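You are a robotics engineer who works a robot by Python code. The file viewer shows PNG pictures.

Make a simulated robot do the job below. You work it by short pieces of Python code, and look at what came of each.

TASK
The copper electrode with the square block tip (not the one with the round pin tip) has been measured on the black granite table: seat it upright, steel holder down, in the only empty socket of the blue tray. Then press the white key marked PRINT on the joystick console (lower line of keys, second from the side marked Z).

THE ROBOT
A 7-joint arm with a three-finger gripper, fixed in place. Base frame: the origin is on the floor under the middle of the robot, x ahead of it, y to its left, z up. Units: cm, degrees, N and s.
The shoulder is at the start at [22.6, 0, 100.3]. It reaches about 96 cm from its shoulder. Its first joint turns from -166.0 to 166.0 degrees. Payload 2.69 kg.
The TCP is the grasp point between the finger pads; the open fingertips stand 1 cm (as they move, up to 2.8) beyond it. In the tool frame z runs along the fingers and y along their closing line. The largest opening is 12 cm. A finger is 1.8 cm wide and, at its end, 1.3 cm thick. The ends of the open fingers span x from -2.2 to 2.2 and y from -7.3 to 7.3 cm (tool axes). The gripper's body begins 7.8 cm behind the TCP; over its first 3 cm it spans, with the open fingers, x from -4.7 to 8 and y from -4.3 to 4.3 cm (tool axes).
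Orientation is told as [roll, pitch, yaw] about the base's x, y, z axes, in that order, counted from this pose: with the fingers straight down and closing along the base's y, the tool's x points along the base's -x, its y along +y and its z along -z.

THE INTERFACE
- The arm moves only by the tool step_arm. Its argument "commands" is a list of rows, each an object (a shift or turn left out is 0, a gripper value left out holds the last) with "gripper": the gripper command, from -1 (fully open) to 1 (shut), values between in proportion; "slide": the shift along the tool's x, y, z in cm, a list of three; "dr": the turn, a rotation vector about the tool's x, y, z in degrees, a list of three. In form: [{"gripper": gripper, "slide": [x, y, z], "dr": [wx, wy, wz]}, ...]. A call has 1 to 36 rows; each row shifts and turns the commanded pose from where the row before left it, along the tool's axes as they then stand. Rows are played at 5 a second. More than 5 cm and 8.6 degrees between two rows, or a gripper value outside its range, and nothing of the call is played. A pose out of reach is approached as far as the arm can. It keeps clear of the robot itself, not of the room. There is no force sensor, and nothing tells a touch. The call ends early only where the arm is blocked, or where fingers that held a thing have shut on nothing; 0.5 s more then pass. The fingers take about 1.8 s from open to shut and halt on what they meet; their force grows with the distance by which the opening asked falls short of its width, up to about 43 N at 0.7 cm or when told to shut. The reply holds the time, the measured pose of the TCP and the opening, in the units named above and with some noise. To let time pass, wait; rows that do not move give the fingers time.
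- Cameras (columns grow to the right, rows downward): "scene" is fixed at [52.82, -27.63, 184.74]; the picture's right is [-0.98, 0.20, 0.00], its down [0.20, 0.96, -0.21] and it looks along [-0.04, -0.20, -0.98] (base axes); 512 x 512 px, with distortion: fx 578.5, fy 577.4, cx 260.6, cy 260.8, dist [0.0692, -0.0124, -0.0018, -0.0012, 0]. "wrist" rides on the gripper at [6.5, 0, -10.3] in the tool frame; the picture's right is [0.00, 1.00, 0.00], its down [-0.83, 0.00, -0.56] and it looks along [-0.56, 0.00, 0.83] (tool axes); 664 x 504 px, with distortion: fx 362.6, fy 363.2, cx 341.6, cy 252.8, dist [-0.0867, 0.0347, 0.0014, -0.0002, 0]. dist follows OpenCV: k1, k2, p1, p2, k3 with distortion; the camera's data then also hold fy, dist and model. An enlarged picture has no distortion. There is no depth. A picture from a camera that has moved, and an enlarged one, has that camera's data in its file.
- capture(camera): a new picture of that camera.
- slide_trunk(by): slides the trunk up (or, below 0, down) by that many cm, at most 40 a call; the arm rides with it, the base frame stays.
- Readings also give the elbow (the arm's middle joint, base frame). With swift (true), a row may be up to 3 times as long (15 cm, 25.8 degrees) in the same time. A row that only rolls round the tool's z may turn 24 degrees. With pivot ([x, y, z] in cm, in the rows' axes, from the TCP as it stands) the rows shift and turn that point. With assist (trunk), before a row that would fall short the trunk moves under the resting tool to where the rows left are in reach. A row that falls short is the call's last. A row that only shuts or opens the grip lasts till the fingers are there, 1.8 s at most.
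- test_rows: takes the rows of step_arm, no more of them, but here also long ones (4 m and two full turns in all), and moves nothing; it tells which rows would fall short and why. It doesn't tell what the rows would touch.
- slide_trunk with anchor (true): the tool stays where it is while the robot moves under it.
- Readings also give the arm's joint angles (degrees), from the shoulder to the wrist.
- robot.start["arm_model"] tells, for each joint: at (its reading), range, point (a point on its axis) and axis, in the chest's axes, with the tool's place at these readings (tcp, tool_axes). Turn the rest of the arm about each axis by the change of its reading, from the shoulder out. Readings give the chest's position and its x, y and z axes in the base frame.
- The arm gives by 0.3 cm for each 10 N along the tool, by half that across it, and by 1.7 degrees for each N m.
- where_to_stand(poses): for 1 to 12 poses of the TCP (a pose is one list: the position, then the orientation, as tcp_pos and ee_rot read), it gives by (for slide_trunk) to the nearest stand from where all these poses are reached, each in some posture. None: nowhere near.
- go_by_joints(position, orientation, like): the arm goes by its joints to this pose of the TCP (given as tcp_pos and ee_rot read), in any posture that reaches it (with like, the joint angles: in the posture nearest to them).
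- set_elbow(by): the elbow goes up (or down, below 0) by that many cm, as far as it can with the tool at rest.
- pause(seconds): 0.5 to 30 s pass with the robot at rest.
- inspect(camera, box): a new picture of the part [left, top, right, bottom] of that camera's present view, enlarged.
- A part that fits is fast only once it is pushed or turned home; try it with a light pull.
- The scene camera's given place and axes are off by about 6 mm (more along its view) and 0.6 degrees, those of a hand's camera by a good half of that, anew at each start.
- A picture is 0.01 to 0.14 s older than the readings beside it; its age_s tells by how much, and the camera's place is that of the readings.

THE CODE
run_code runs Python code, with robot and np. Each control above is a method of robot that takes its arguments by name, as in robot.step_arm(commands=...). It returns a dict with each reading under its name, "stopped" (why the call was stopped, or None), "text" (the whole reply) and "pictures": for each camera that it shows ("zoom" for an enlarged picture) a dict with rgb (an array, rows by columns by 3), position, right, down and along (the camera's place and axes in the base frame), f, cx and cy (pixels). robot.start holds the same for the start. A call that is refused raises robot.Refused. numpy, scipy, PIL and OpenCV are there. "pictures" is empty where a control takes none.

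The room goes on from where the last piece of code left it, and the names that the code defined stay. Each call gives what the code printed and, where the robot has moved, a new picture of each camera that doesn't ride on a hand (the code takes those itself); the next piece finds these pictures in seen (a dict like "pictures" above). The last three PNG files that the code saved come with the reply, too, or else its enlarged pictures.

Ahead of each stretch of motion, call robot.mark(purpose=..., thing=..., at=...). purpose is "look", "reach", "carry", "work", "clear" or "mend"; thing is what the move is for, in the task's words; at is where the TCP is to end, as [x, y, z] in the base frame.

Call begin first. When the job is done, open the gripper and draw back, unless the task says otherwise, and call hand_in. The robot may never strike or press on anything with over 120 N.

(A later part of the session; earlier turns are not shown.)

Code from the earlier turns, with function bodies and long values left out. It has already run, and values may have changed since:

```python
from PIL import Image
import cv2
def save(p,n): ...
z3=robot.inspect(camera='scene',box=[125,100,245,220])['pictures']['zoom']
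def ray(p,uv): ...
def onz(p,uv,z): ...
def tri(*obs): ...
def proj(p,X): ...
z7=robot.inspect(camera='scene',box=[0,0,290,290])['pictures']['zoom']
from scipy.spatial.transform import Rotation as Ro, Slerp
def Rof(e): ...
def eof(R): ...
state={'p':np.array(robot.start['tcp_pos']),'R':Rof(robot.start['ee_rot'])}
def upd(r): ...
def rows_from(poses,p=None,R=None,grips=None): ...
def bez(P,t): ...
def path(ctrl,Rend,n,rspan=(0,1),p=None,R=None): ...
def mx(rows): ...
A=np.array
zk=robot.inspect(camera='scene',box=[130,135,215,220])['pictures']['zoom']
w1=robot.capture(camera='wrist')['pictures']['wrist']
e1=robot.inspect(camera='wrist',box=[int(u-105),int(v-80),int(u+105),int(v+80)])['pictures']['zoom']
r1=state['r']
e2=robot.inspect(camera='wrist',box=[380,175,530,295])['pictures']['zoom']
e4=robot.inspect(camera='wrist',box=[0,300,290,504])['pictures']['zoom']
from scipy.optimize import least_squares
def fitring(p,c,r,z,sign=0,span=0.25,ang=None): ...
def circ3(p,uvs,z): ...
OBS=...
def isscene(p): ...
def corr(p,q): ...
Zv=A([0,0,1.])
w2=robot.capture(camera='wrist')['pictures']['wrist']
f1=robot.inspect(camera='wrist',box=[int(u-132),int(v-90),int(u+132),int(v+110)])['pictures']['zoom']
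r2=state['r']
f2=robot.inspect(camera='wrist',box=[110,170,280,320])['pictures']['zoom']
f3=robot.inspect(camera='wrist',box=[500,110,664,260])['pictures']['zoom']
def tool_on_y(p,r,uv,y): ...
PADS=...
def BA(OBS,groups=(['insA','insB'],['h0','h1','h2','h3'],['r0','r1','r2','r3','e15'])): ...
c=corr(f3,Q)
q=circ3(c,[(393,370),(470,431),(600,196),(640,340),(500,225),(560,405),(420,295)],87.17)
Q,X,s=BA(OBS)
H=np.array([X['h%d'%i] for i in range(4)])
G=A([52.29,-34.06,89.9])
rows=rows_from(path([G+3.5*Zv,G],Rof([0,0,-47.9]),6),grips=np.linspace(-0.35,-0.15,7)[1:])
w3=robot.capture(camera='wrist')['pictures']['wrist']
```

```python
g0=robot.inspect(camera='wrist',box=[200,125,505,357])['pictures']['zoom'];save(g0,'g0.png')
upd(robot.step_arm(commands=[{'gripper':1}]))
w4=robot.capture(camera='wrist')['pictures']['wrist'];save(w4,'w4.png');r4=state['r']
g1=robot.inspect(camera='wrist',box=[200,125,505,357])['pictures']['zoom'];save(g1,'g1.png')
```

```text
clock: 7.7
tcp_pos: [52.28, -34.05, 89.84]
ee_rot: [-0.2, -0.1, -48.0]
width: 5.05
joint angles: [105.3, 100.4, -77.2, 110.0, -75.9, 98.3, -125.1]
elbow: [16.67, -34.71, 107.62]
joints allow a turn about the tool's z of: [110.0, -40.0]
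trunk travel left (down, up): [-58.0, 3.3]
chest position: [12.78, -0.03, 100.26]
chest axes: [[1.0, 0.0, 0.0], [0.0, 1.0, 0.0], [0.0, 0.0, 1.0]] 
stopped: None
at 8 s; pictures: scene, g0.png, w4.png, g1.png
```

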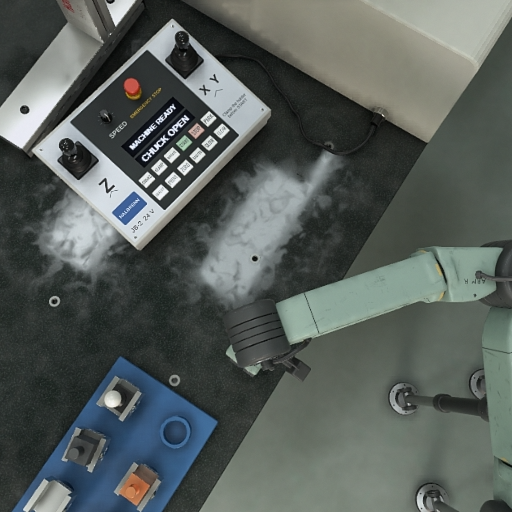

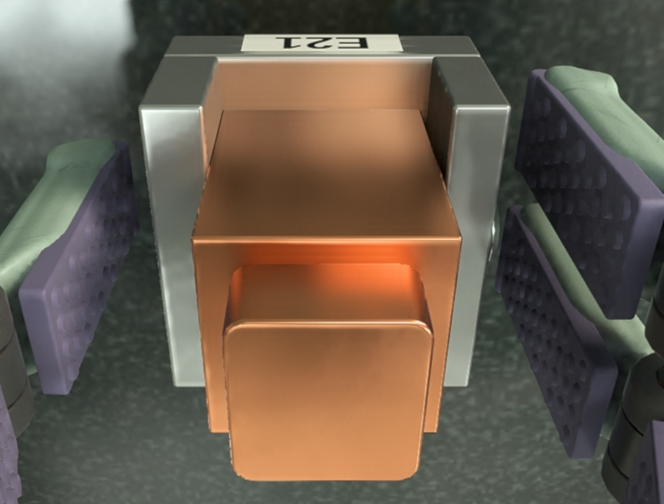

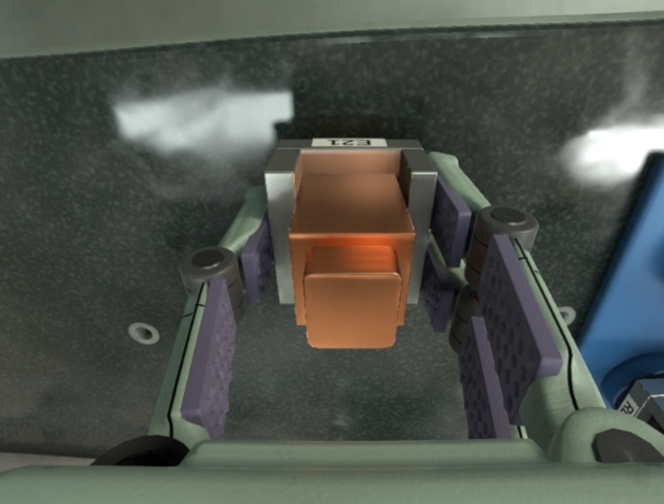

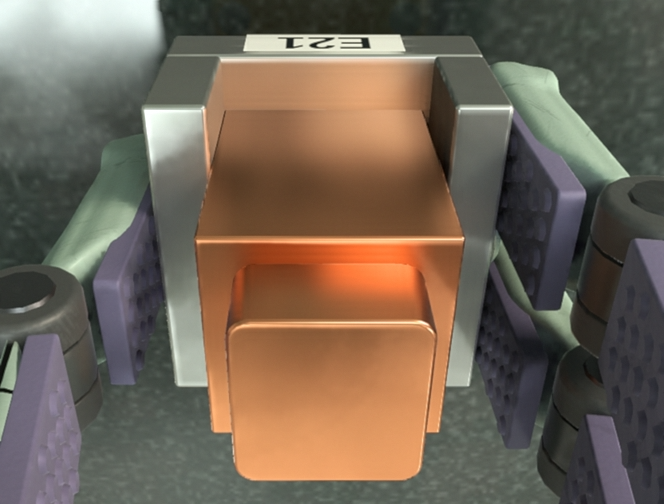

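```python
for n_,uv in zip(['h0','h1','h2','h3'],[(173,387),(139,107),(510,106),(469,387)]): OBS[n_].append((g0,uv))
Q,X,s=BA(OBS);print(Q,np.abs(s.fun).max())
H=np.array([X['h%d'%i] for i in range(4)]);print(H.mean(0),X['ring'],X['insA'],X['r0'],np.degrees(np.arctan2(*(X['r1']-X['r0'])[[1,0]])))
S=X['ring']*A([1,1,0]);p=state['p']*A([1,1,0])
robot.mark(purpose='carry',thing='copper electrode with the square block tip, to the empty socket of the blue tray',at=[float(S[0]),float(S[1]),90.5])
po=path([p+98*Zv,S+99*Zv,S+95.3*Zv],Rof([0,0,-44.9]),15)
print(np.array([q for q,_ in po]))
rows=rows_from(po);print(mx(rows))
upd(robot.step_arm(commands=rows))
w5=robot.capture(camera='wrist')['pictures']['wrist'];save(w5,'w5.png');r5=state['r']
g2=robot.inspect(camera='wrist',box=[200,125,505,357])['pictures']['zoom'];save(g2,'g2.png')
g3=robot.inspect(camera='wrist',box=[260,60,440,197])['pictures']['zoom'];save(g3,'g3.png')
```

```text
pads [ 0.92  2.09  0.88  1.27 -0.04  0.01]
[-0.17  0.13 -0.14  0.3  -0.05  0.75 -0.26  0.02  0.25  0.14 -0.26  0.3 ] 2.3229330277572338
[ 52.27 -34.12  90.1 ] [ 68.38 -23.75  86.9 ] [ 67.28 -31.91  84.84] [ 71.84 -30.89  90.78] 45.10683012239864
[[ 52.29 -34.05  90.09]
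 [ 52.36 -34.    90.84]
 [ 52.7  -33.78  91.99]
 [ 53.47 -33.29  93.33]
 [ 54.74 -32.48  94.61]
 [ 56.38 -31.42  95.67]
 [ 58.27 -30.21  96.47]
 [ 60.28 -28.93  97.01]
 [ 62.27 -27.66  97.29]
 [ 64.15 -26.46  97.34]
 [ 65.8  -25.4   97.17]
 [ 67.13 -24.55  96.77]
 [ 68.02 -23.98  96.18]
 [ 68.36 -23.76  95.55]
 [ 68.38 -23.75  95.3 ]]
(np.float64(2.437613205992672), np.float64(0.32489810456980284))
clock: 11.6
tcp_pos: [68.33, -23.75, 95.49]
ee_rot: [0.0, 0.1, -44.5]
width: 5.05
joint angles: [76.5, 108.1, -79.2, 92.6, -71.1, 99.5, -116.1]
elbow: [33.86, -32.24, 112.15]
joints allow a turn about the tool's z of: [70.0, -60.0]
trunk travel left (down, up): [-58.0, 3.3]
chest position: [12.72, -0.0, 100.28]
chest axes: [[1.0, 0.0, -0.0007], [0.0, 1.0, 0.0002], [0.0007, -0.0002, 1.0]] 
stopped: None
at 12 s; pictures: scene, w5.png, g2.png, g3.png
```

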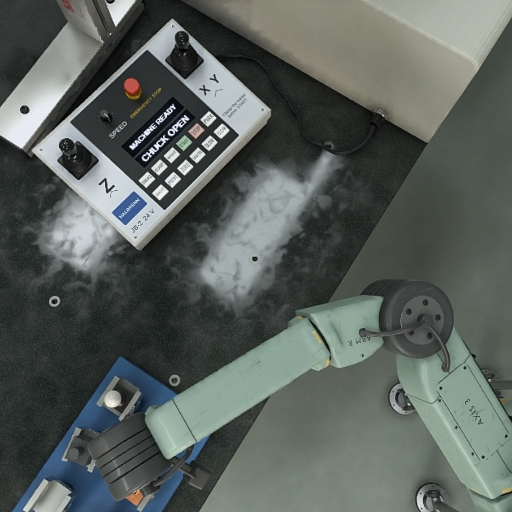

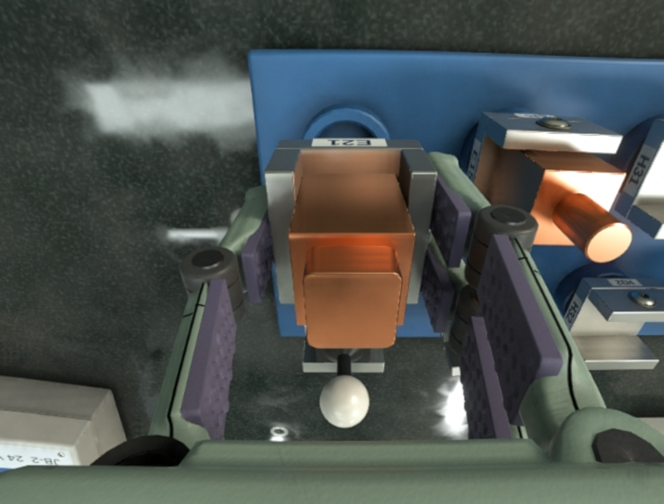

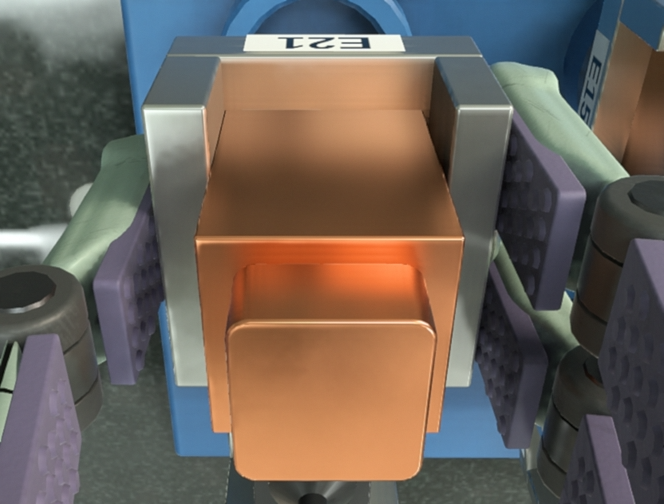

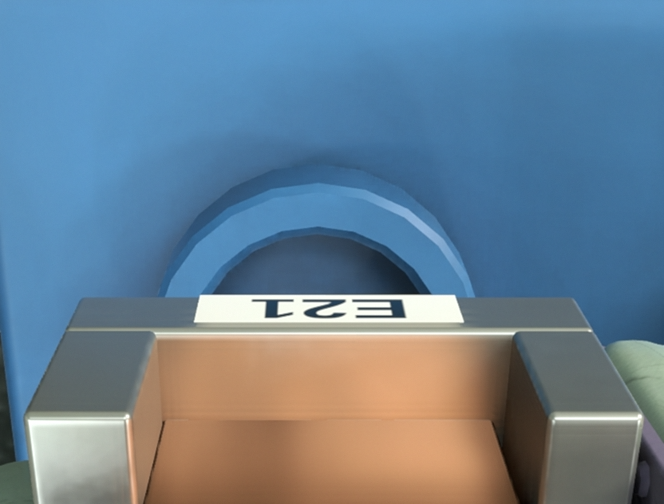

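```python
c=corr(g3,Q)
for z in (86.9,87.0,87.1):
    print(z,circ3(c,[(168,293),(192,244),(228,215),(272,197),(320,192),(366,198),(408,220),(443,250),(466,292)],z),circ3(c,[(197,292),(215,259),(245,241),(281,229),(319,226),(357,231),(390,247),(418,270)],z))
c2=corr(g2,Q)
obj=A([[2.5,-2.5,0],[-2.5,-2.5,0],[-2.5,2.5,0],[2.5,2.5,0],[-2.5,-2.5,-3.2],[-2.5,2.5,-3.2]]);uv=A([(176,387),(142,107),(513,106),(472,387),(176,36),(474,36)])
f=least_squares(lambda x:(proj(c2,x[:3]+Ro.from_euler('xyz',x[3:],degrees=True).apply(obj))-uv).ravel(),[68.3,-23.7,95.8,0,0,-44.5]);print(f.x,f.fun)
im=np.array(g3['rgb']).astype(np.uint8).copy();a=np.linspace(0,6.28,120)
for r in (2.4,1.9):
    for u,v in proj(c,X['ring']+np.stack([r*np.cos(a),r*np.sin(a),0*a],1)): cv2.circle(im,(int(round(u)),int(round(v))),1,(255,0,0),-1)
Image.fromarray(im).save('ov.png')
```

```text
86.9 [ 68.22 -23.74   2.37] [ 68.28 -23.86   2.05]
87.0 [ 68.19 -23.72   2.36] [ 68.26 -23.83   2.04]
87.1 [ 68.17 -23.69   2.35] [ 68.23 -23.81   2.03]
[ 68.27 -23.69  95.66   0.3    0.2  -44.49] [ 1.33 -0.25 -1.02 -0.52  1.04  0.23 -0.83  0.42  0.44  0.3  -0.96 -0.12]
at 12 s; pictures: ov.png
```

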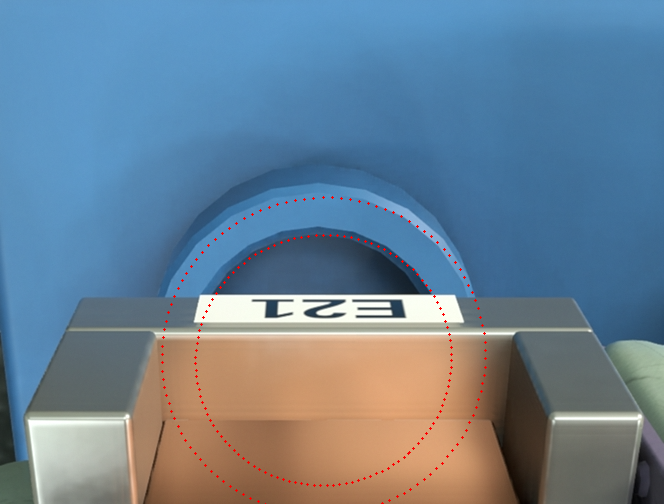

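```python
T=A([68.30,-23.79,90.45])
robot.mark(purpose='carry',thing='copper electrode with the square block tip, into the empty socket of the blue tray',at=T.tolist())
rows=rows_from(path([T],state['R'],9))
upd(robot.step_arm(commands=rows))
w6=robot.capture(camera='wrist')['pictures']['wrist'];save(w6,'w6.png');r6=state['r']
g4=robot.inspect(camera='wrist',box=[200,125,505,357])['pictures']['zoom'];save(g4,'g4.png')
```

```text
clock: 13.6
tcp_pos: [68.25, -23.78, 90.71]
ee_rot: [-0.2, -0.2, -44.7]
width: 5.05
joint angles: [77.3, 104.7, -82.5, 96.2, -74.7, 95.7, -114.8]
elbow: [33.82, -33.32, 109.92]
joints allow a turn about the tool's z of: [120.0, -60.0]
trunk travel left (down, up): [-58.0, 3.3]
chest position: [12.69, 0.01, 100.3]
chest axes: [[1.0, 0.0, -0.0002], [0.0, 1.0, 0.0002], [0.0002, -0.0002, 1.0]] 
stopped: None
at 14 s; pictures: scene, w6.png, g4.png
```

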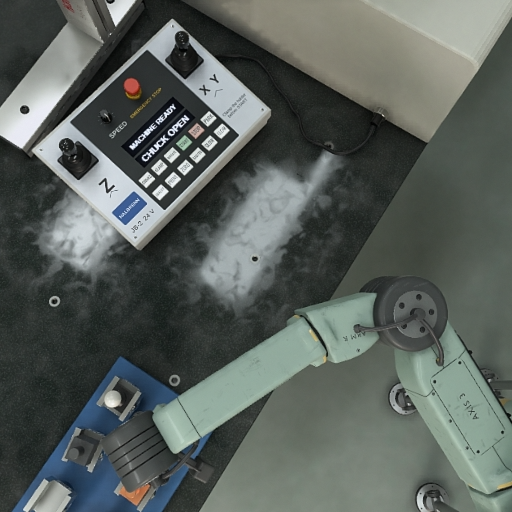

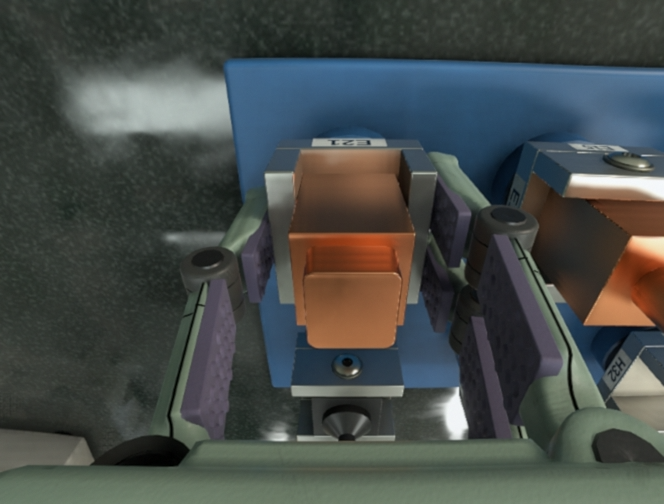

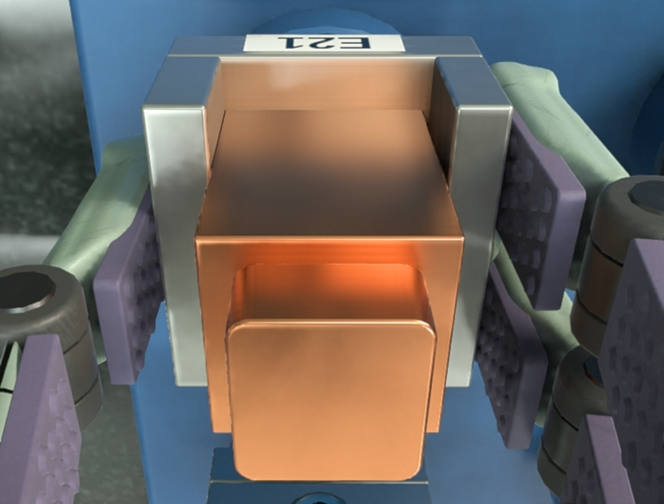

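```python
g5=robot.inspect(camera='wrist',box=[380,90,664,305])['pictures']['zoom'];save(g5,'g5.png')
g6=robot.inspect(camera='wrist',box=[265,325,430,450])['pictures']['zoom'];save(g6,'g6.png')
print(proj(corr(g6,Q),A([X['r0'],X['r1']])))
```

```text
[[110.26 231.62]
 [554.98 234.21]]
at 14 s; pictures: g5.png, g6.png
```

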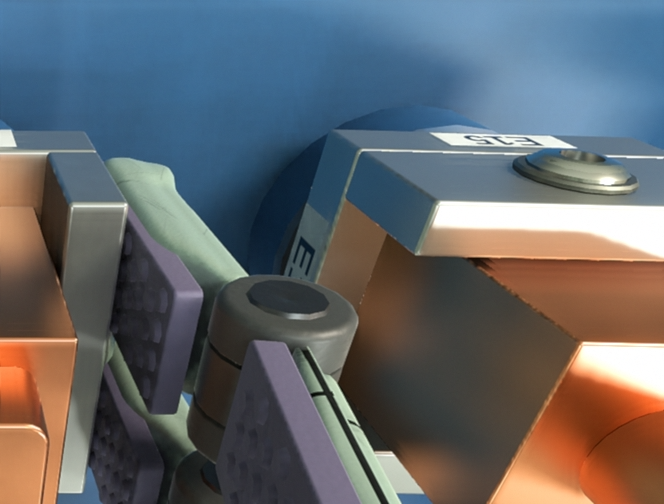

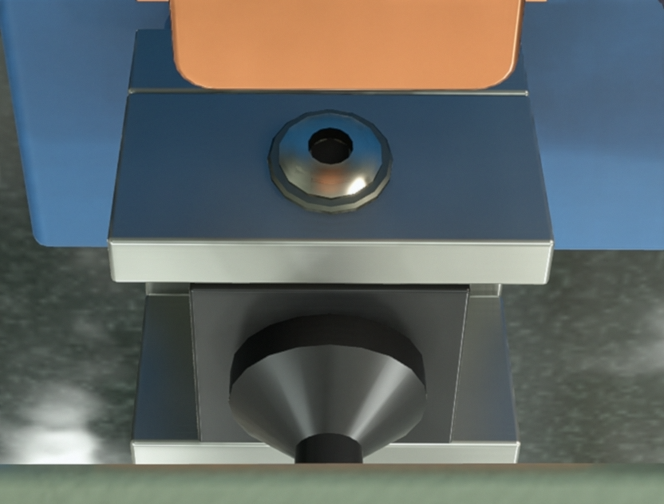

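```python
def fith(c,obj,uv,x0):
    f=least_squares(lambda x:(proj(c,x[:3]+Ro.from_euler('z',x[3],degrees=True).apply(obj))-A(uv)).ravel(),x0);return f.x,np.abs(f.fun).max()
print('held',fith(corr(g4,Q),obj,uv,[68.3,-23.7,91,-44.5]))
print('REF',fith(corr(g6,Q),A([[-2.5,-2.5,0],[-2.5,2.5,0],[-2.5,-2.5,-2.2],[-2.5,2.5,-2.2],[-2.5,-2.5,-3.2]]),[(107,240),(553,241),(127,92),(529,93),(136,30)],[75,-30,91,-44.5]))
print('E15',fith(corr(g5,Q),A([[-2.5,-2.5,0],[-2.5,-2.5,-2.2],[-2.5,-2.5,-3.2],[-1.7,-2.5,0]]),[(437,200),(362,150),(333,129),(417,255)],[75,-17,91,-44.5]))
```

```text
held (array([ 68.27, -23.79,  91.07, -44.58]), np.float64(1.427129827029603))
REF (array([ 75.26, -30.75,  91.04, -44.73]), np.float64(2.306518719230212))
E15 (array([ 74.8 , -17.26,  90.71, -44.07]), np.float64(1.200572966838024))
at 14 s; pictures: none, as the robot has not moved
```

```python
C=lambda p:corr(p,Q)
print('screw',tri((C(z7),(236,417)),(C(e4),(590,326)),(C(w5),(60,456))))
print('clear',tri((C(z3),(418,98)),(C(e4),(105,314))))
print('park',tri((C(z3),(361,47)),(C(e4),(121,352))))
print('panel corner',tri((C(z3),(486,150)),(C(e4),(88,286))),tri((C(z3),(167,468)),(C(e4),(463,313))))
for z in (89,89.5,90,90.5):
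    a=onz(C(z3),(149,391),z);b=onz(C(z3),(412,130),z);print(z,onz(C(z3),(203,339),z),np.linalg.norm(a-b)/5,np.degrees(np.arctan2(*(a-b)[[1,0]])))
save(zk,'zk.png')
```

```text
screw (array([ 68.35, -56.  ,  91.45]), [0.07, 0.09, 0.12])
clear (array([ 49.66, -73.08,  91.06]), [0.35, 0.35])
park (array([ 51.51, -75.63,  91.42]), [0.33, 0.33])
panel corner (array([ 47.81, -70.03,  91.49]), [0.02, 0.02]) (array([ 62.9 , -59.65,  91.31]), [0.05, 0.05])
89 [ 60.66 -65.56  89.  ] 3.1044002353061444 34.814022629610456
89.5 [ 60.62 -65.36  89.5 ] 3.0882059776815227 34.81402262961045
90 [ 60.58 -65.16  90.  ] 3.0720117200569 34.814022629610456
90.5 [ 60.54 -64.97  90.5 ] 3.055817462432278 34.81402262961045
at 14 s; pictures: zk.png
```

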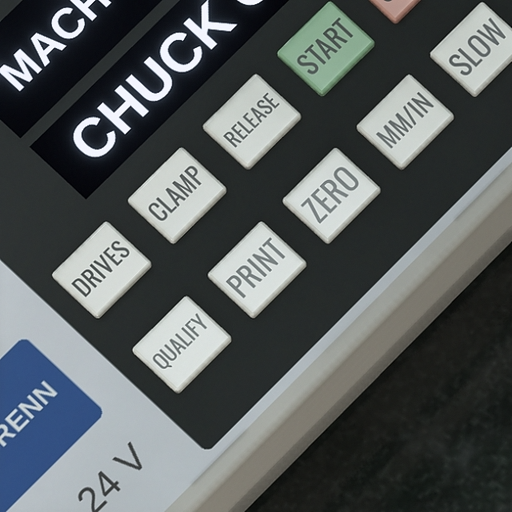

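```python
scr=[(236,417),(462,190),(304,45),(73,263)]
def cres(x):
    Rk=Ro.from_euler('xz',[-x[3],x[2]],degrees=True)
    P=A([x[0],x[1],91.4])+Rk.apply([[0,0,0],[-x[4],0,0],[-x[4],-x[5],0],[0,-x[5],0]])
    return (proj(C(z7),P)-A(scr)).ravel()
f=least_squares(cres,[68.3,-56,35,5,28,20]);print(f.x,f.fun)
Rk=Ro.from_euler('xz',[-f.x[3],f.x[2]],degrees=True).as_matrix();nrm=Rk[:,2];P0=A([f.x[0],f.x[1],91.4]);print(Rk)
def onpl(p,uv,h=0):
    o,d=ray(C(p),uv);return o+d*((P0+h*nrm-o)@nrm)/(d@nrm)
K=onpl(zk,(257,268),0.4);print(K)
for nm,uv_,h in (('joyZ base',(136,283),1),('joyZ top',(117,255),9),('estop',(231,150),3),('speed',(185,200),2),('joyXY',(321,66),9)): print(nm,onpl(z7,uv_,h),Rk.T@(onpl(z7,uv_,h)-K))
print([Rk.T@(onpl(zk,u,.4)-K) for u in [(208,272),(261,220),(305,264),(253,316)]])
for e in ([15,-10,-55.2],[15,-15,-55.2],[15,-20,-55.2],[15,0,-55.2],[-20,0,-145.2],[-25,0,-145.2]):
    R=Rof(e);t=K-R@A([0,-6.5,1]);print(e,t,R[:,2],'fingers',Rk.T@(t+R@A([-2.2,6.5,1])-K),Rk.T@(t+R@A([2.2,6.5,1])-K))
    print('  ',robot.test_rows(commands=rows_from([(state['p']+10*Zv,state['R']),(t+6*Zv,R),(t-0.5*Zv,R)]))['text'])
```

```text
[ 68.38 -56.08  34.96   6.68  31.19  21.29] [ 0.33 -0.3  -0.06  0.01  0.28  0.22 -0.54  0.08]
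[[ 0.82 -0.57 -0.07]
 [ 0.57  0.81  0.1 ]
 [ 0.   -0.12  0.99]]
[ 60.4  -64.36  92.06]
joyZ base [ 74.88 -69.99  94.18] [  8.63 -13.07   0.6 ]
joyZ top [ 74.17 -69.16 102.11] [  8.53 -12.91   8.6 ]
estop [ 63.63 -80.16  96.41] [ -6.41 -15.2    2.6 ]
speed [ 68.84 -76.62  95.42] [ -0.11 -15.17   1.6 ]
joyXY [ 53.69 -83.15 102.07] [-16.27 -12.64   8.6 ]
[array([ 1.03, -0.9 , -0.  ]), array([-1.08, -0.88, -0.  ]), array([-1.01,  0.88, -0.  ]), array([ 1.07,  0.88, -0.  ])]
[15, -10, -55.2] [ 65.08 -60.55  94.67] [ 0.31  0.01 -0.95] fingers [12.55 -2.04  3.48] [12.56  2.36  3.23]
   would fall short: row 2, 3 (row 2: joint 7 at its end (1 is at the shoulder); short by 2.1 cm and 1.0 degrees; another posture of the arm reaches the last pose; with assist the robot looks for a place from which the rows are in reach)
[15, -15, -55.2] [ 64.96 -60.36  94.62] [ 0.36 -0.06 -0.93] fingers [12.55 -1.72  3.64] [12.57  2.63  3.01]
   every row is in reach
[15, -20, -55.2] [ 64.83 -60.18  94.55] [ 0.4  -0.12 -0.91] fingers [12.55 -1.4   3.78] [12.57  2.88  2.76]
   every row is in reach
[15, 0, -55.2] [ 65.35 -60.93  94.71] [ 0.21  0.15 -0.97] fingers [12.55 -2.61  3.08] [12.56  1.76  3.59]
   would fall short: row 2, 3 (row 2: joint 7 at its end (1 is at the shoulder); short by 7.6 cm and 3.0 degrees; no clear posture reaches the last pose from here; it does with the tool turned by [-24.0, -17.0, -8.0] degrees about the base axes; with assist the robot looks for a place from which the rows are in reach)
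[-20, 0, -145.2] [ 64.09 -69.66  90.78] [-0.2   0.28 -0.94] fingers [ -2.23 -11.61  -5.84] [  2.17 -11.62  -5.84]
   would fall short: row 2, 3 (row 2: joint 6 at its end (1 is at the shoulder); short by 21.8 cm and 48.0 degrees; no clear posture reaches the last pose from here; with assist the robot looks for a place from which the rows are in reach)
[-25, 0, -145.2] [ 64.01 -69.55  90.22] [-0.24  0.35 -0.91] fingers [ -2.23 -11.06  -6.83] [  2.17 -11.07  -6.83]
   would fall short: row 2, 3 (row 2: joint 6 at its end (1 is at the shoulder); short by 22.8 cm and 51.0 degrees; no clear posture reaches the last pose from here; with assist the robot looks for a place from which the rows are in reach)
at 14 s; pictures: scene
```

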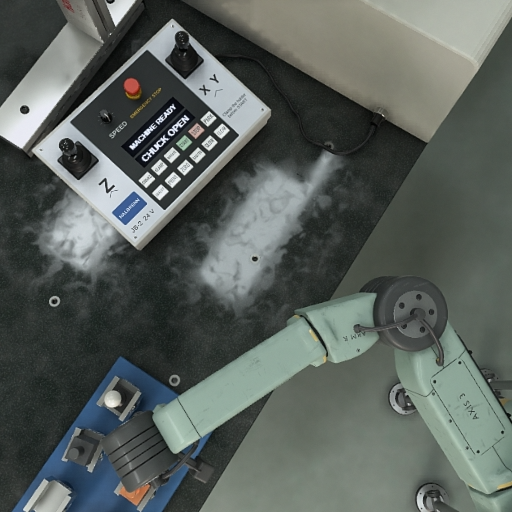

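```python
RP=Rof([14,-17,-55.1]);tipT=A([0.4,-6.8,1.0])
Tpress=K-RP@tipT;Tpre=Tpress+4*nrm
p=state['p']
n=22
po=path([p+A([0,0,14]),p+A([0,0,17]),Tpre+A([0,10,5]),Tpre+4*nrm,Tpre],RP,n,rspan=(0.3,0.95))
gr=np.interp(np.arange(1,n+1),[0,7,14,n],[-0.2,-0.2,-1,-1])
print(np.c_[np.array([q for q,_ in po]),gr]);rows=rows_from(po,grips=gr);print(mx(rows),Tpress)
t=robot.test_rows(commands=rows+rows_from([(Tpress-0.8*nrm,RP)],Tpre,RP))['text'];print(t)
```

```text
[[ 68.25 -23.78  90.95  -0.2 ]
 [ 68.25 -23.78  91.68  -0.2 ]
 [ 68.25 -23.79  92.86  -0.2 ]
 [ 68.24 -23.83  94.49  -0.2 ]
 [ 68.23 -23.99  96.52  -0.2 ]
 [ 68.17 -24.49  98.87  -0.2 ]
 [ 68.02 -25.8  101.23  -0.2 ]
 [ 67.75 -28.17 102.98  -0.31]
 [ 67.43 -31.18 103.92  -0.43]
 [ 67.08 -34.46 104.32  -0.54]
 [ 66.74 -37.83 104.39  -0.66]
 [ 66.41 -41.2  104.24  -0.77]
 [ 66.1  -44.49 103.94  -0.89]
 [ 65.81 -47.64 103.53  -1.  ]
 [ 65.57 -50.57 103.04  -1.  ]
 [ 65.37 -53.23 102.48  -1.  ]
 [ 65.21 -55.54 101.86  -1.  ]
 [ 65.11 -57.45 101.17  -1.  ]
 [ 65.07 -58.88 100.39  -1.  ]
 [ 65.08 -59.71  99.55  -1.  ]
 [ 65.12 -59.99  98.89  -1.  ]
 [ 65.13 -60.03  98.65  -1.  ]]
(np.float64(3.389538944215803), np.float64(2.555251905537911)) [ 65.4  -60.41  94.68]
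every row is in reach
at 14 s; pictures: scene
```

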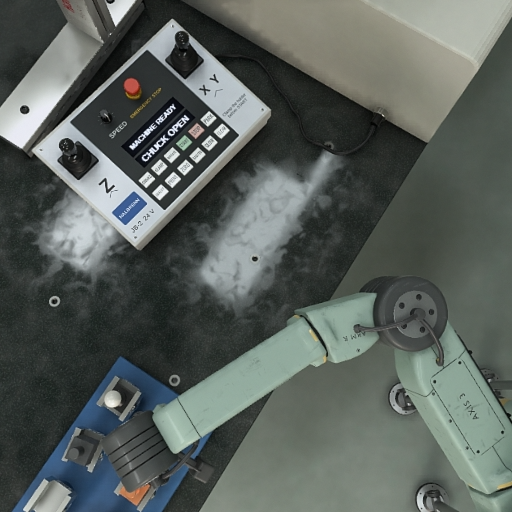

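```python
up=state['p']+A([0,-0.6,8.8])
robot.mark(purpose='clear',thing='copper electrode with the square block tip',at=up.tolist())
rows=[{'gripper':-0.2}]+rows_from(path([state['p']+6*Zv,up],state['R'],6))
upd(robot.step_arm(commands=rows))
w7=robot.capture(camera='wrist')['pictures']['wrist'];save(w7,'w7.png');r7=state['r']
g7=robot.inspect(camera='wrist',box=[270,40,600,290])['pictures']['zoom'];save(g7,'g7.png')
```

```text
clock: 16.5
tcp_pos: [68.41, -24.47, 99.45]
ee_rot: [-0.2, -0.2, -44.7]
width: 7.18
joint angles: [75.8, 110.6, -76.8, 88.2, -69.4, 103.1, -118.2]
elbow: [34.04, -31.43, 113.74]
joints allow a turn about the tool's z of: [50.0, -50.0]
trunk travel left (down, up): [-58.0, 3.3]
chest position: [12.67, 0.02, 100.29]
chest axes: [[1.0, 0.0, -0.0001], [0.0, 1.0, 0.0], [0.0001, 0.0, 1.0]] 
stopped: None
at 17 s; pictures: scene, w7.png, g7.png
```

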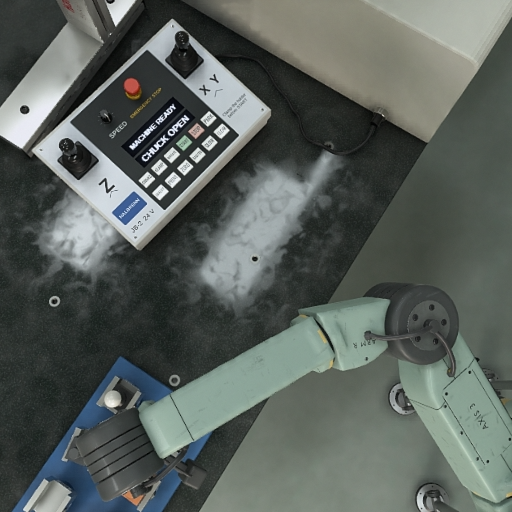

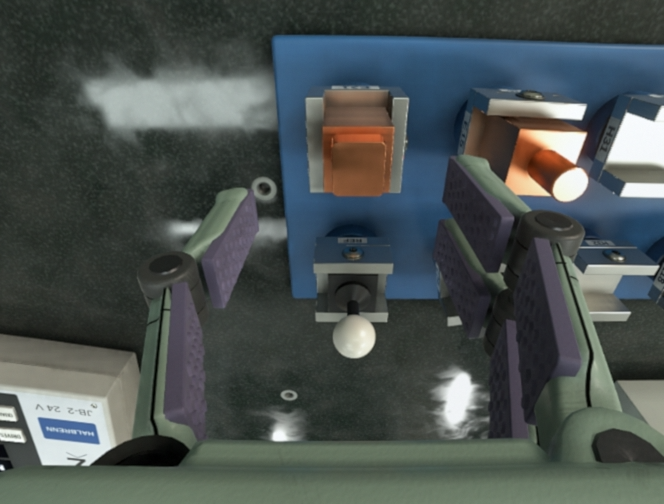

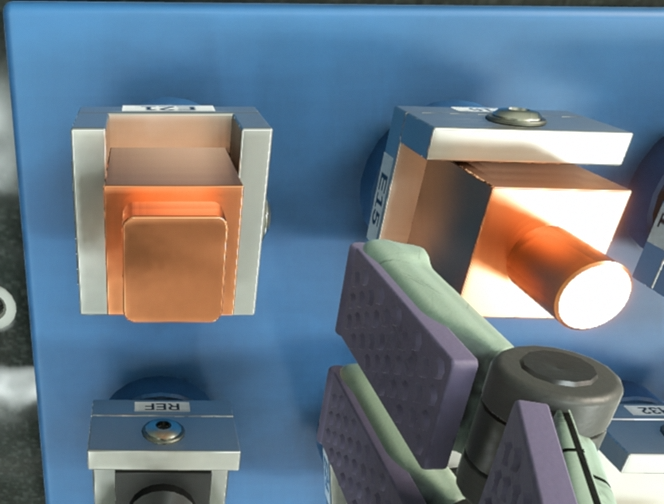

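```python
print(fith(C(g7),obj,[(80,314),(71,128),(272,128),(256,315),(80,106),(257,107)],[68.3,-23.7,91,-44.5]))
p=state['p'];n=18
po=path([p+A([0,-2,5]),Tpre+A([0,10,5]),Tpre+4*nrm,Tpre],RP,n,rspan=(0.15,0.95))
gr=np.interp(np.arange(1,n+1),[0,2,10,n],[-0.2,-0.2,-1,-1])
rows=rows_from(po,grips=gr);print(mx(rows))
t=robot.test_rows(commands=rows+rows_from([(Tpress-0.8*nrm,RP)],Tpre,RP))['text'];print(t)
if 'every row' in t:
    robot.mark(purpose='reach',thing='white key marked PRINT',at=Tpre.tolist())
    upd(robot.step_arm(commands=rows))
    w8=robot.capture(camera='wrist')['pictures']['wrist'];save(w8,'w8.png');r8=state['r']
    u,v=proj(C(w8),K)[0];print(u,v)
    k1=robot.inspect(camera='wrist',box=[int(u-125),int(v-85),int(u+125),int(v+105)])['pictures']['zoom'];save(k1,'k1.png')
    print(proj(C(k1),K))
```

```text
(array([ 68.22, -23.72,  91.22, -44.75]), np.float64(1.243285370300157))
(np.float64(3.3027100082666485), np.float64(2.5317391111520124))
every row is in reach
clock: 20.5
tcp_pos: [65.09, -59.96, 98.25]
ee_rot: [14.2, -16.8, -54.9]
width: 11.97
joint angles: [80.1, 102.4, -76.0, 40.5, -83.4, 88.5, -164.2]
elbow: [32.14, -33.76, 109.0]
joints allow a turn about the tool's z of: [340.0, 0.0]
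trunk travel left (down, up): [-58.0, 3.3]
chest position: [12.67, 0.01, 100.29]
chest axes: [[1.0, 0.0, 0.0], [0.0, 1.0, 0.0001], [0.0, -0.0001, 1.0]] 
stopped: None
167.80492129603158 167.998575607779
[[344.55 236.21]]
at 20 s; pictures: scene, w8.png, k1.png
```

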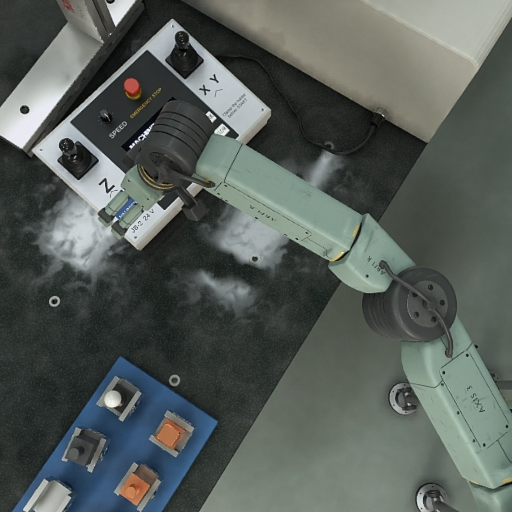

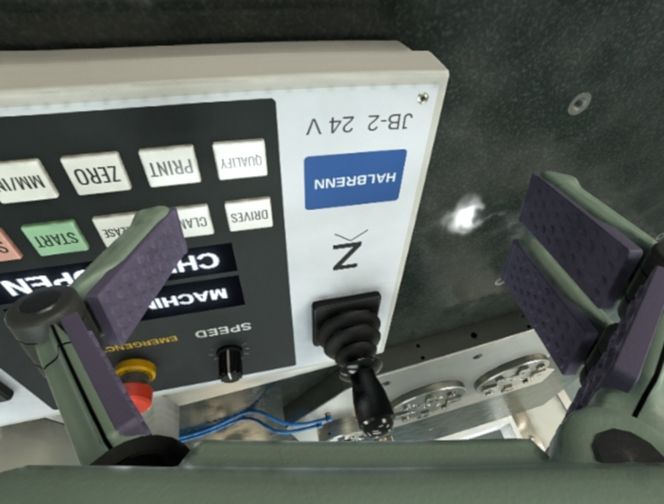

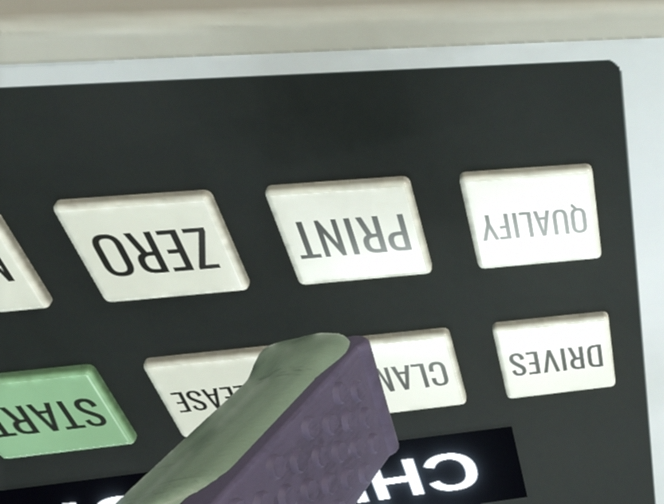

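```python
keys={'PRINT':([(432,273),(299,285),(265,191),(409,182)],[(208,272),(261,220),(305,261),(252,313)]),
'ZERO':([(249,290),(107,303),(53,206),(210,196)],[(283,198),(336,147),(380,187),(327,239)]),
'QUAL':([(602,259),(479,269),(460,177),(592,169)],[(133,347),(187,295),(231,336),(177,389)]),
'DRIV':([(616,387),(507,399),(493,326),(608,316)],[(52,274),(106,221),(150,262),(96,315)])}
KP={}
for nm,(a,b) in keys.items():
    t=[tri((C(k1),u),(C(zk),v)) for u,v in zip(a,b)];P=A([x[0] for x in t]);KP[nm]=P
    print(nm,P.mean(0),[x[1][0] for x in t],[np.linalg.norm(P[i]-P[(i+1)%4]).round(2) for i in range(4)])
print('panel',tri((C(k1),(619,60)),(C(zk),(207,452))), 'screw',tri((C(z7),(236,417)),(C(w8),(423,98)),(C(w7),(94,405)),(C(w5),(60,456))))
print(np.linalg.norm(KP['ZERO'].mean(0)-KP['QUAL'].mean(0))/2,np.linalg.norm(KP['DRIV'].mean(0)-KP['QUAL'].mean(0)))
def kres(x):
    Rr=Ro.from_euler('xyz',x[3:6],degrees=True);r=[]
    for nm,o in (('PRINT',(0,0)),('ZERO',(-3,0)),('QUAL',(3,0)),('DRIV',(3,-x[8]))):
        P=x[:3]+Rr.apply([[o[0]+a*x[6],o[1]+b*x[7],0] for a,b in ((1,-1),(-1,-1),(-1,1),(1,1))])
        r+=list((proj(C(k1),P)-A(keys[nm][0])).ravel())
    return r+[x[4]/0.2]
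f=least_squares(kres,[*K,-7,0,35,1.05,.9,3]);print(f.x,np.abs(f.fun).max())
print('tip now',state['p']+state['R']@tipT)
for y in (-6,):print(tool_on_y(k1,r8,(367,336),y),tool_on_y(k1,r8,(399,447),y))
print(tool_on_y(k1,r8,(263,349),-7.3))
```

```text
PRINT [ 60.49 -64.49  91.79] [0.09, 0.04, 0.04, 0.1] [np.float64(2.17), np.float64(1.66), np.float64(2.21), np.float64(1.67)]
ZERO [ 58.02 -66.28  91.66] [0.08, 0.06, 0.04, 0.07] [np.float64(2.13), np.float64(1.67), np.float64(2.16), np.float64(1.66)]
QUAL [ 62.88 -62.6   92.13] [0.07, 0.05, 0.06, 0.07] [np.float64(2.15), np.float64(1.67), np.float64(2.18), np.float64(1.71)]
DRIV [ 64.68 -65.19  92.28] [0.05, 0.02, 0.05, 0.06] [np.float64(2.17), np.float64(1.66), np.float64(2.18), np.float64(1.67)]
panel (array([ 62.77, -59.4 ,  91.93]), [0.01, 0.01]) screw (array([ 68.33, -56.  ,  91.52]), [0.07, 0.16, 0.12, 0.11])
3.0555963421505674 3.1594961753955326
[ 60.54 -64.4   91.88  -8.03  -0.01  34.67   1.09   0.87   3.  ] 1.260549247653671
tip now [ 60.12 -63.92  95.61]
[ 0.77 -6.    0.97] [-1.04 -6.    0.97]
[ 0.72 -7.3   0.69]
at 20 s; pictures: none, as the robot has not moved
```

```python
K2=A([60.51,-64.42,91.9]);tipT=A([0.3,-6.75,1.0]);nrm=Ro.from_euler('xz',[-8,34.7],degrees=True).apply([0,0,1])
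Rn=state['R'];Tc=K2-Rn@tipT;Tp=Tc-0.5*nrm;print(Tc,Tp)
robot.mark(purpose='work',thing='white key marked PRINT',at=Tp.tolist())
rows=rows_from(path([Tc+2*nrm,Tp],Rn,8))
upd(robot.step_arm(commands=rows))
w9=robot.capture(camera='wrist')['pictures']['wrist'];save(w9,'w9.png');r9=state['r']
k2=robot.inspect(camera='wrist',box=[20,150,290,355])['pictures']['zoom'];save(k2,'k2.png')
print((state['p']+state['R']@tipT-K2)@nrm)
```

```text
[ 65.39 -60.41  94.5 ] [ 65.43 -60.47  94.  ]
clock: 22.4
tcp_pos: [65.26, -60.55, 94.26]
ee_rot: [13.7, -16.8, -55.2]
width: 12.04
joint angles: [81.1, 99.2, -77.4, 43.1, -84.8, 85.4, -163.5]
elbow: [31.38, -34.39, 106.73]
joints allow a turn about the tool's z of: [340.0, 0.0]
trunk travel left (down, up): [-58.0, 3.3]
chest position: [12.55, 0.04, 100.22]
chest axes: [[1.0, 0.0, 0.0005], [0.0, 1.0, -0.0003], [-0.0005, 0.0003, 1.0]] 
stopped: None
-0.18387772827527546
at 22 s; pictures: scene, w9.png, k2.png
```

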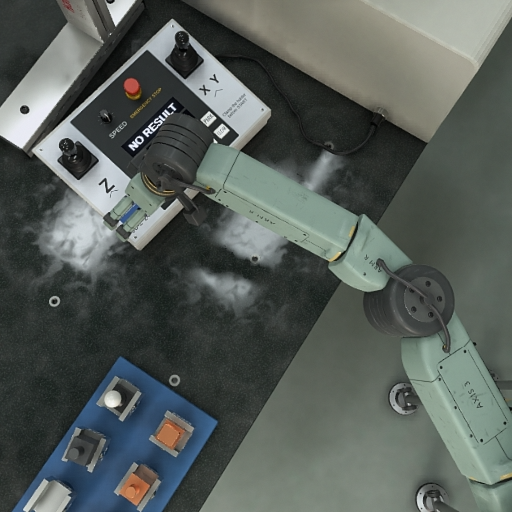

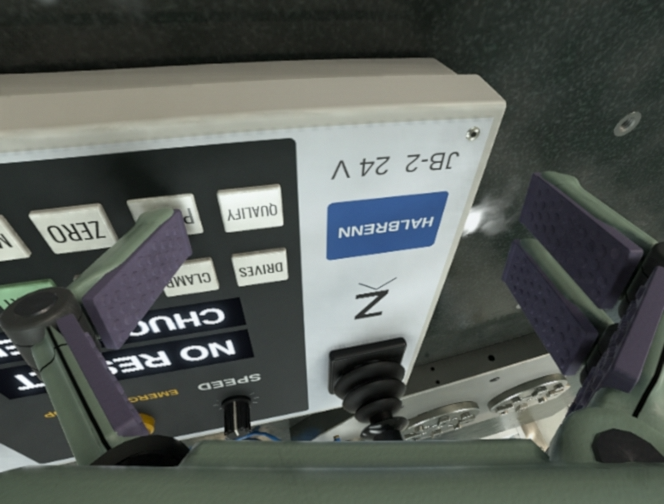

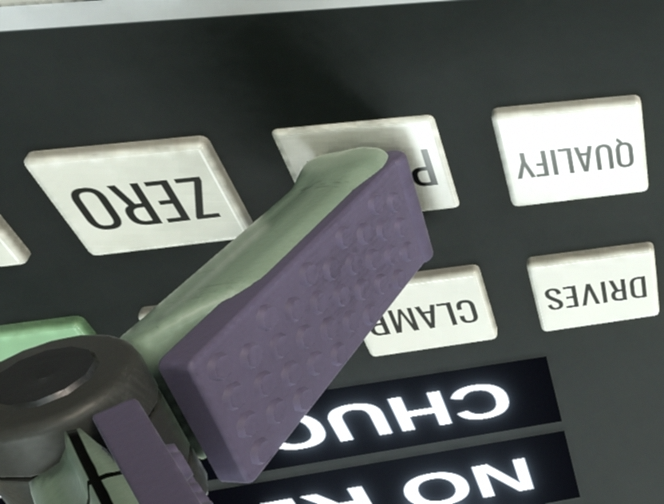

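```python
p=state['p'];end=p+A([-5,11,11])
rows=rows_from(path([p+7*nrm,end],state['R'],9));print(mx(rows))
t=robot.test_rows(commands=rows)['text'];print(t)
if 'every row' in t:
    robot.mark(purpose='clear',thing='white key marked PRINT',at=end.tolist())
    upd(robot.step_arm(commands=rows))
    save(robot.inspect(camera='scene',box=[20,10,280,270])['pictures']['zoom'],'end1.png')
    ze=robot.inspect(camera='scene',box=[20,340,220,512])['pictures']['zoom'];save(ze,'end2.png')
    save(robot.capture(camera='wrist')['pictures']['wrist'],'end3.png')
```

```text
(np.float64(2.978329963542204), np.float64(2.364488642370307e-16))
every row is in reach
clock: 24.7
tcp_pos: [60.16, -49.8, 105.0]
ee_rot: [14.2, -16.7, -55.1]
width: 11.97
joint angles: [97.4, 107.1, -70.2, 74.0, -76.4, 91.3, -144.7]
elbow: [21.35, -34.3, 111.94]
joints allow a turn about the tool's z of: [110.0, -20.0]
trunk travel left (down, up): [-58.0, 3.3]
chest position: [12.58, 0.02, 100.22]
chest axes: [[1.0, 0.0, -0.0001], [0.0, 1.0, 0.0], [0.0001, 0.0, 1.0]] 
stopped: None
at 25 s; pictures: scene, end1.png, end2.png, end3.png
```

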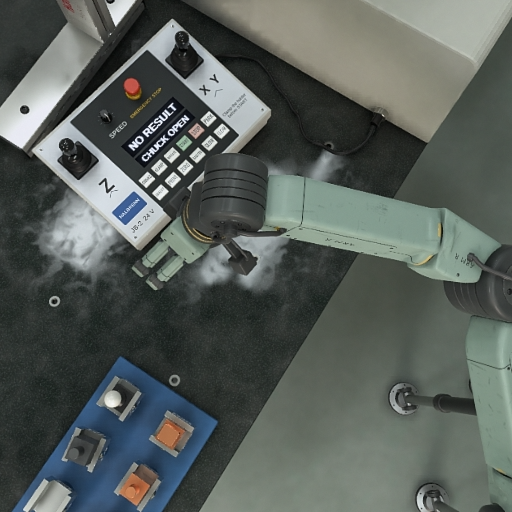

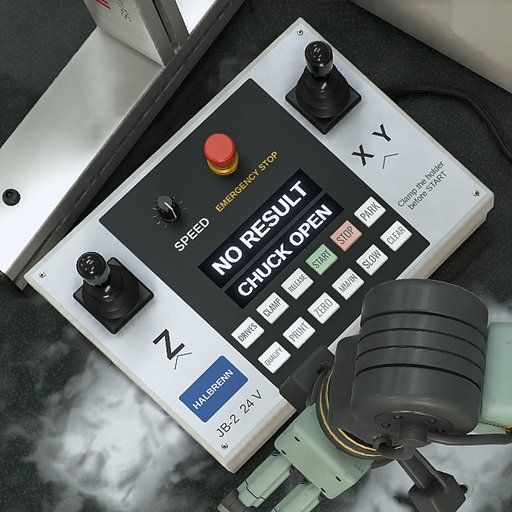

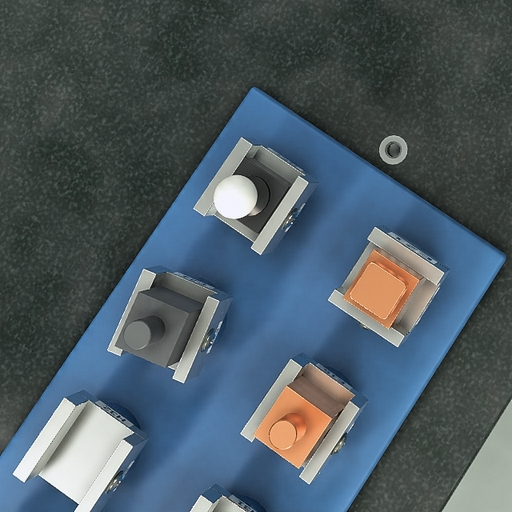

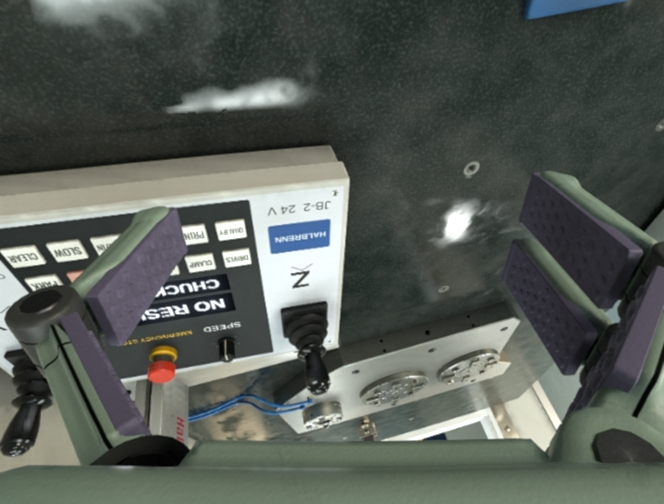

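Request:
hand_in()

```text
Handed in.
```

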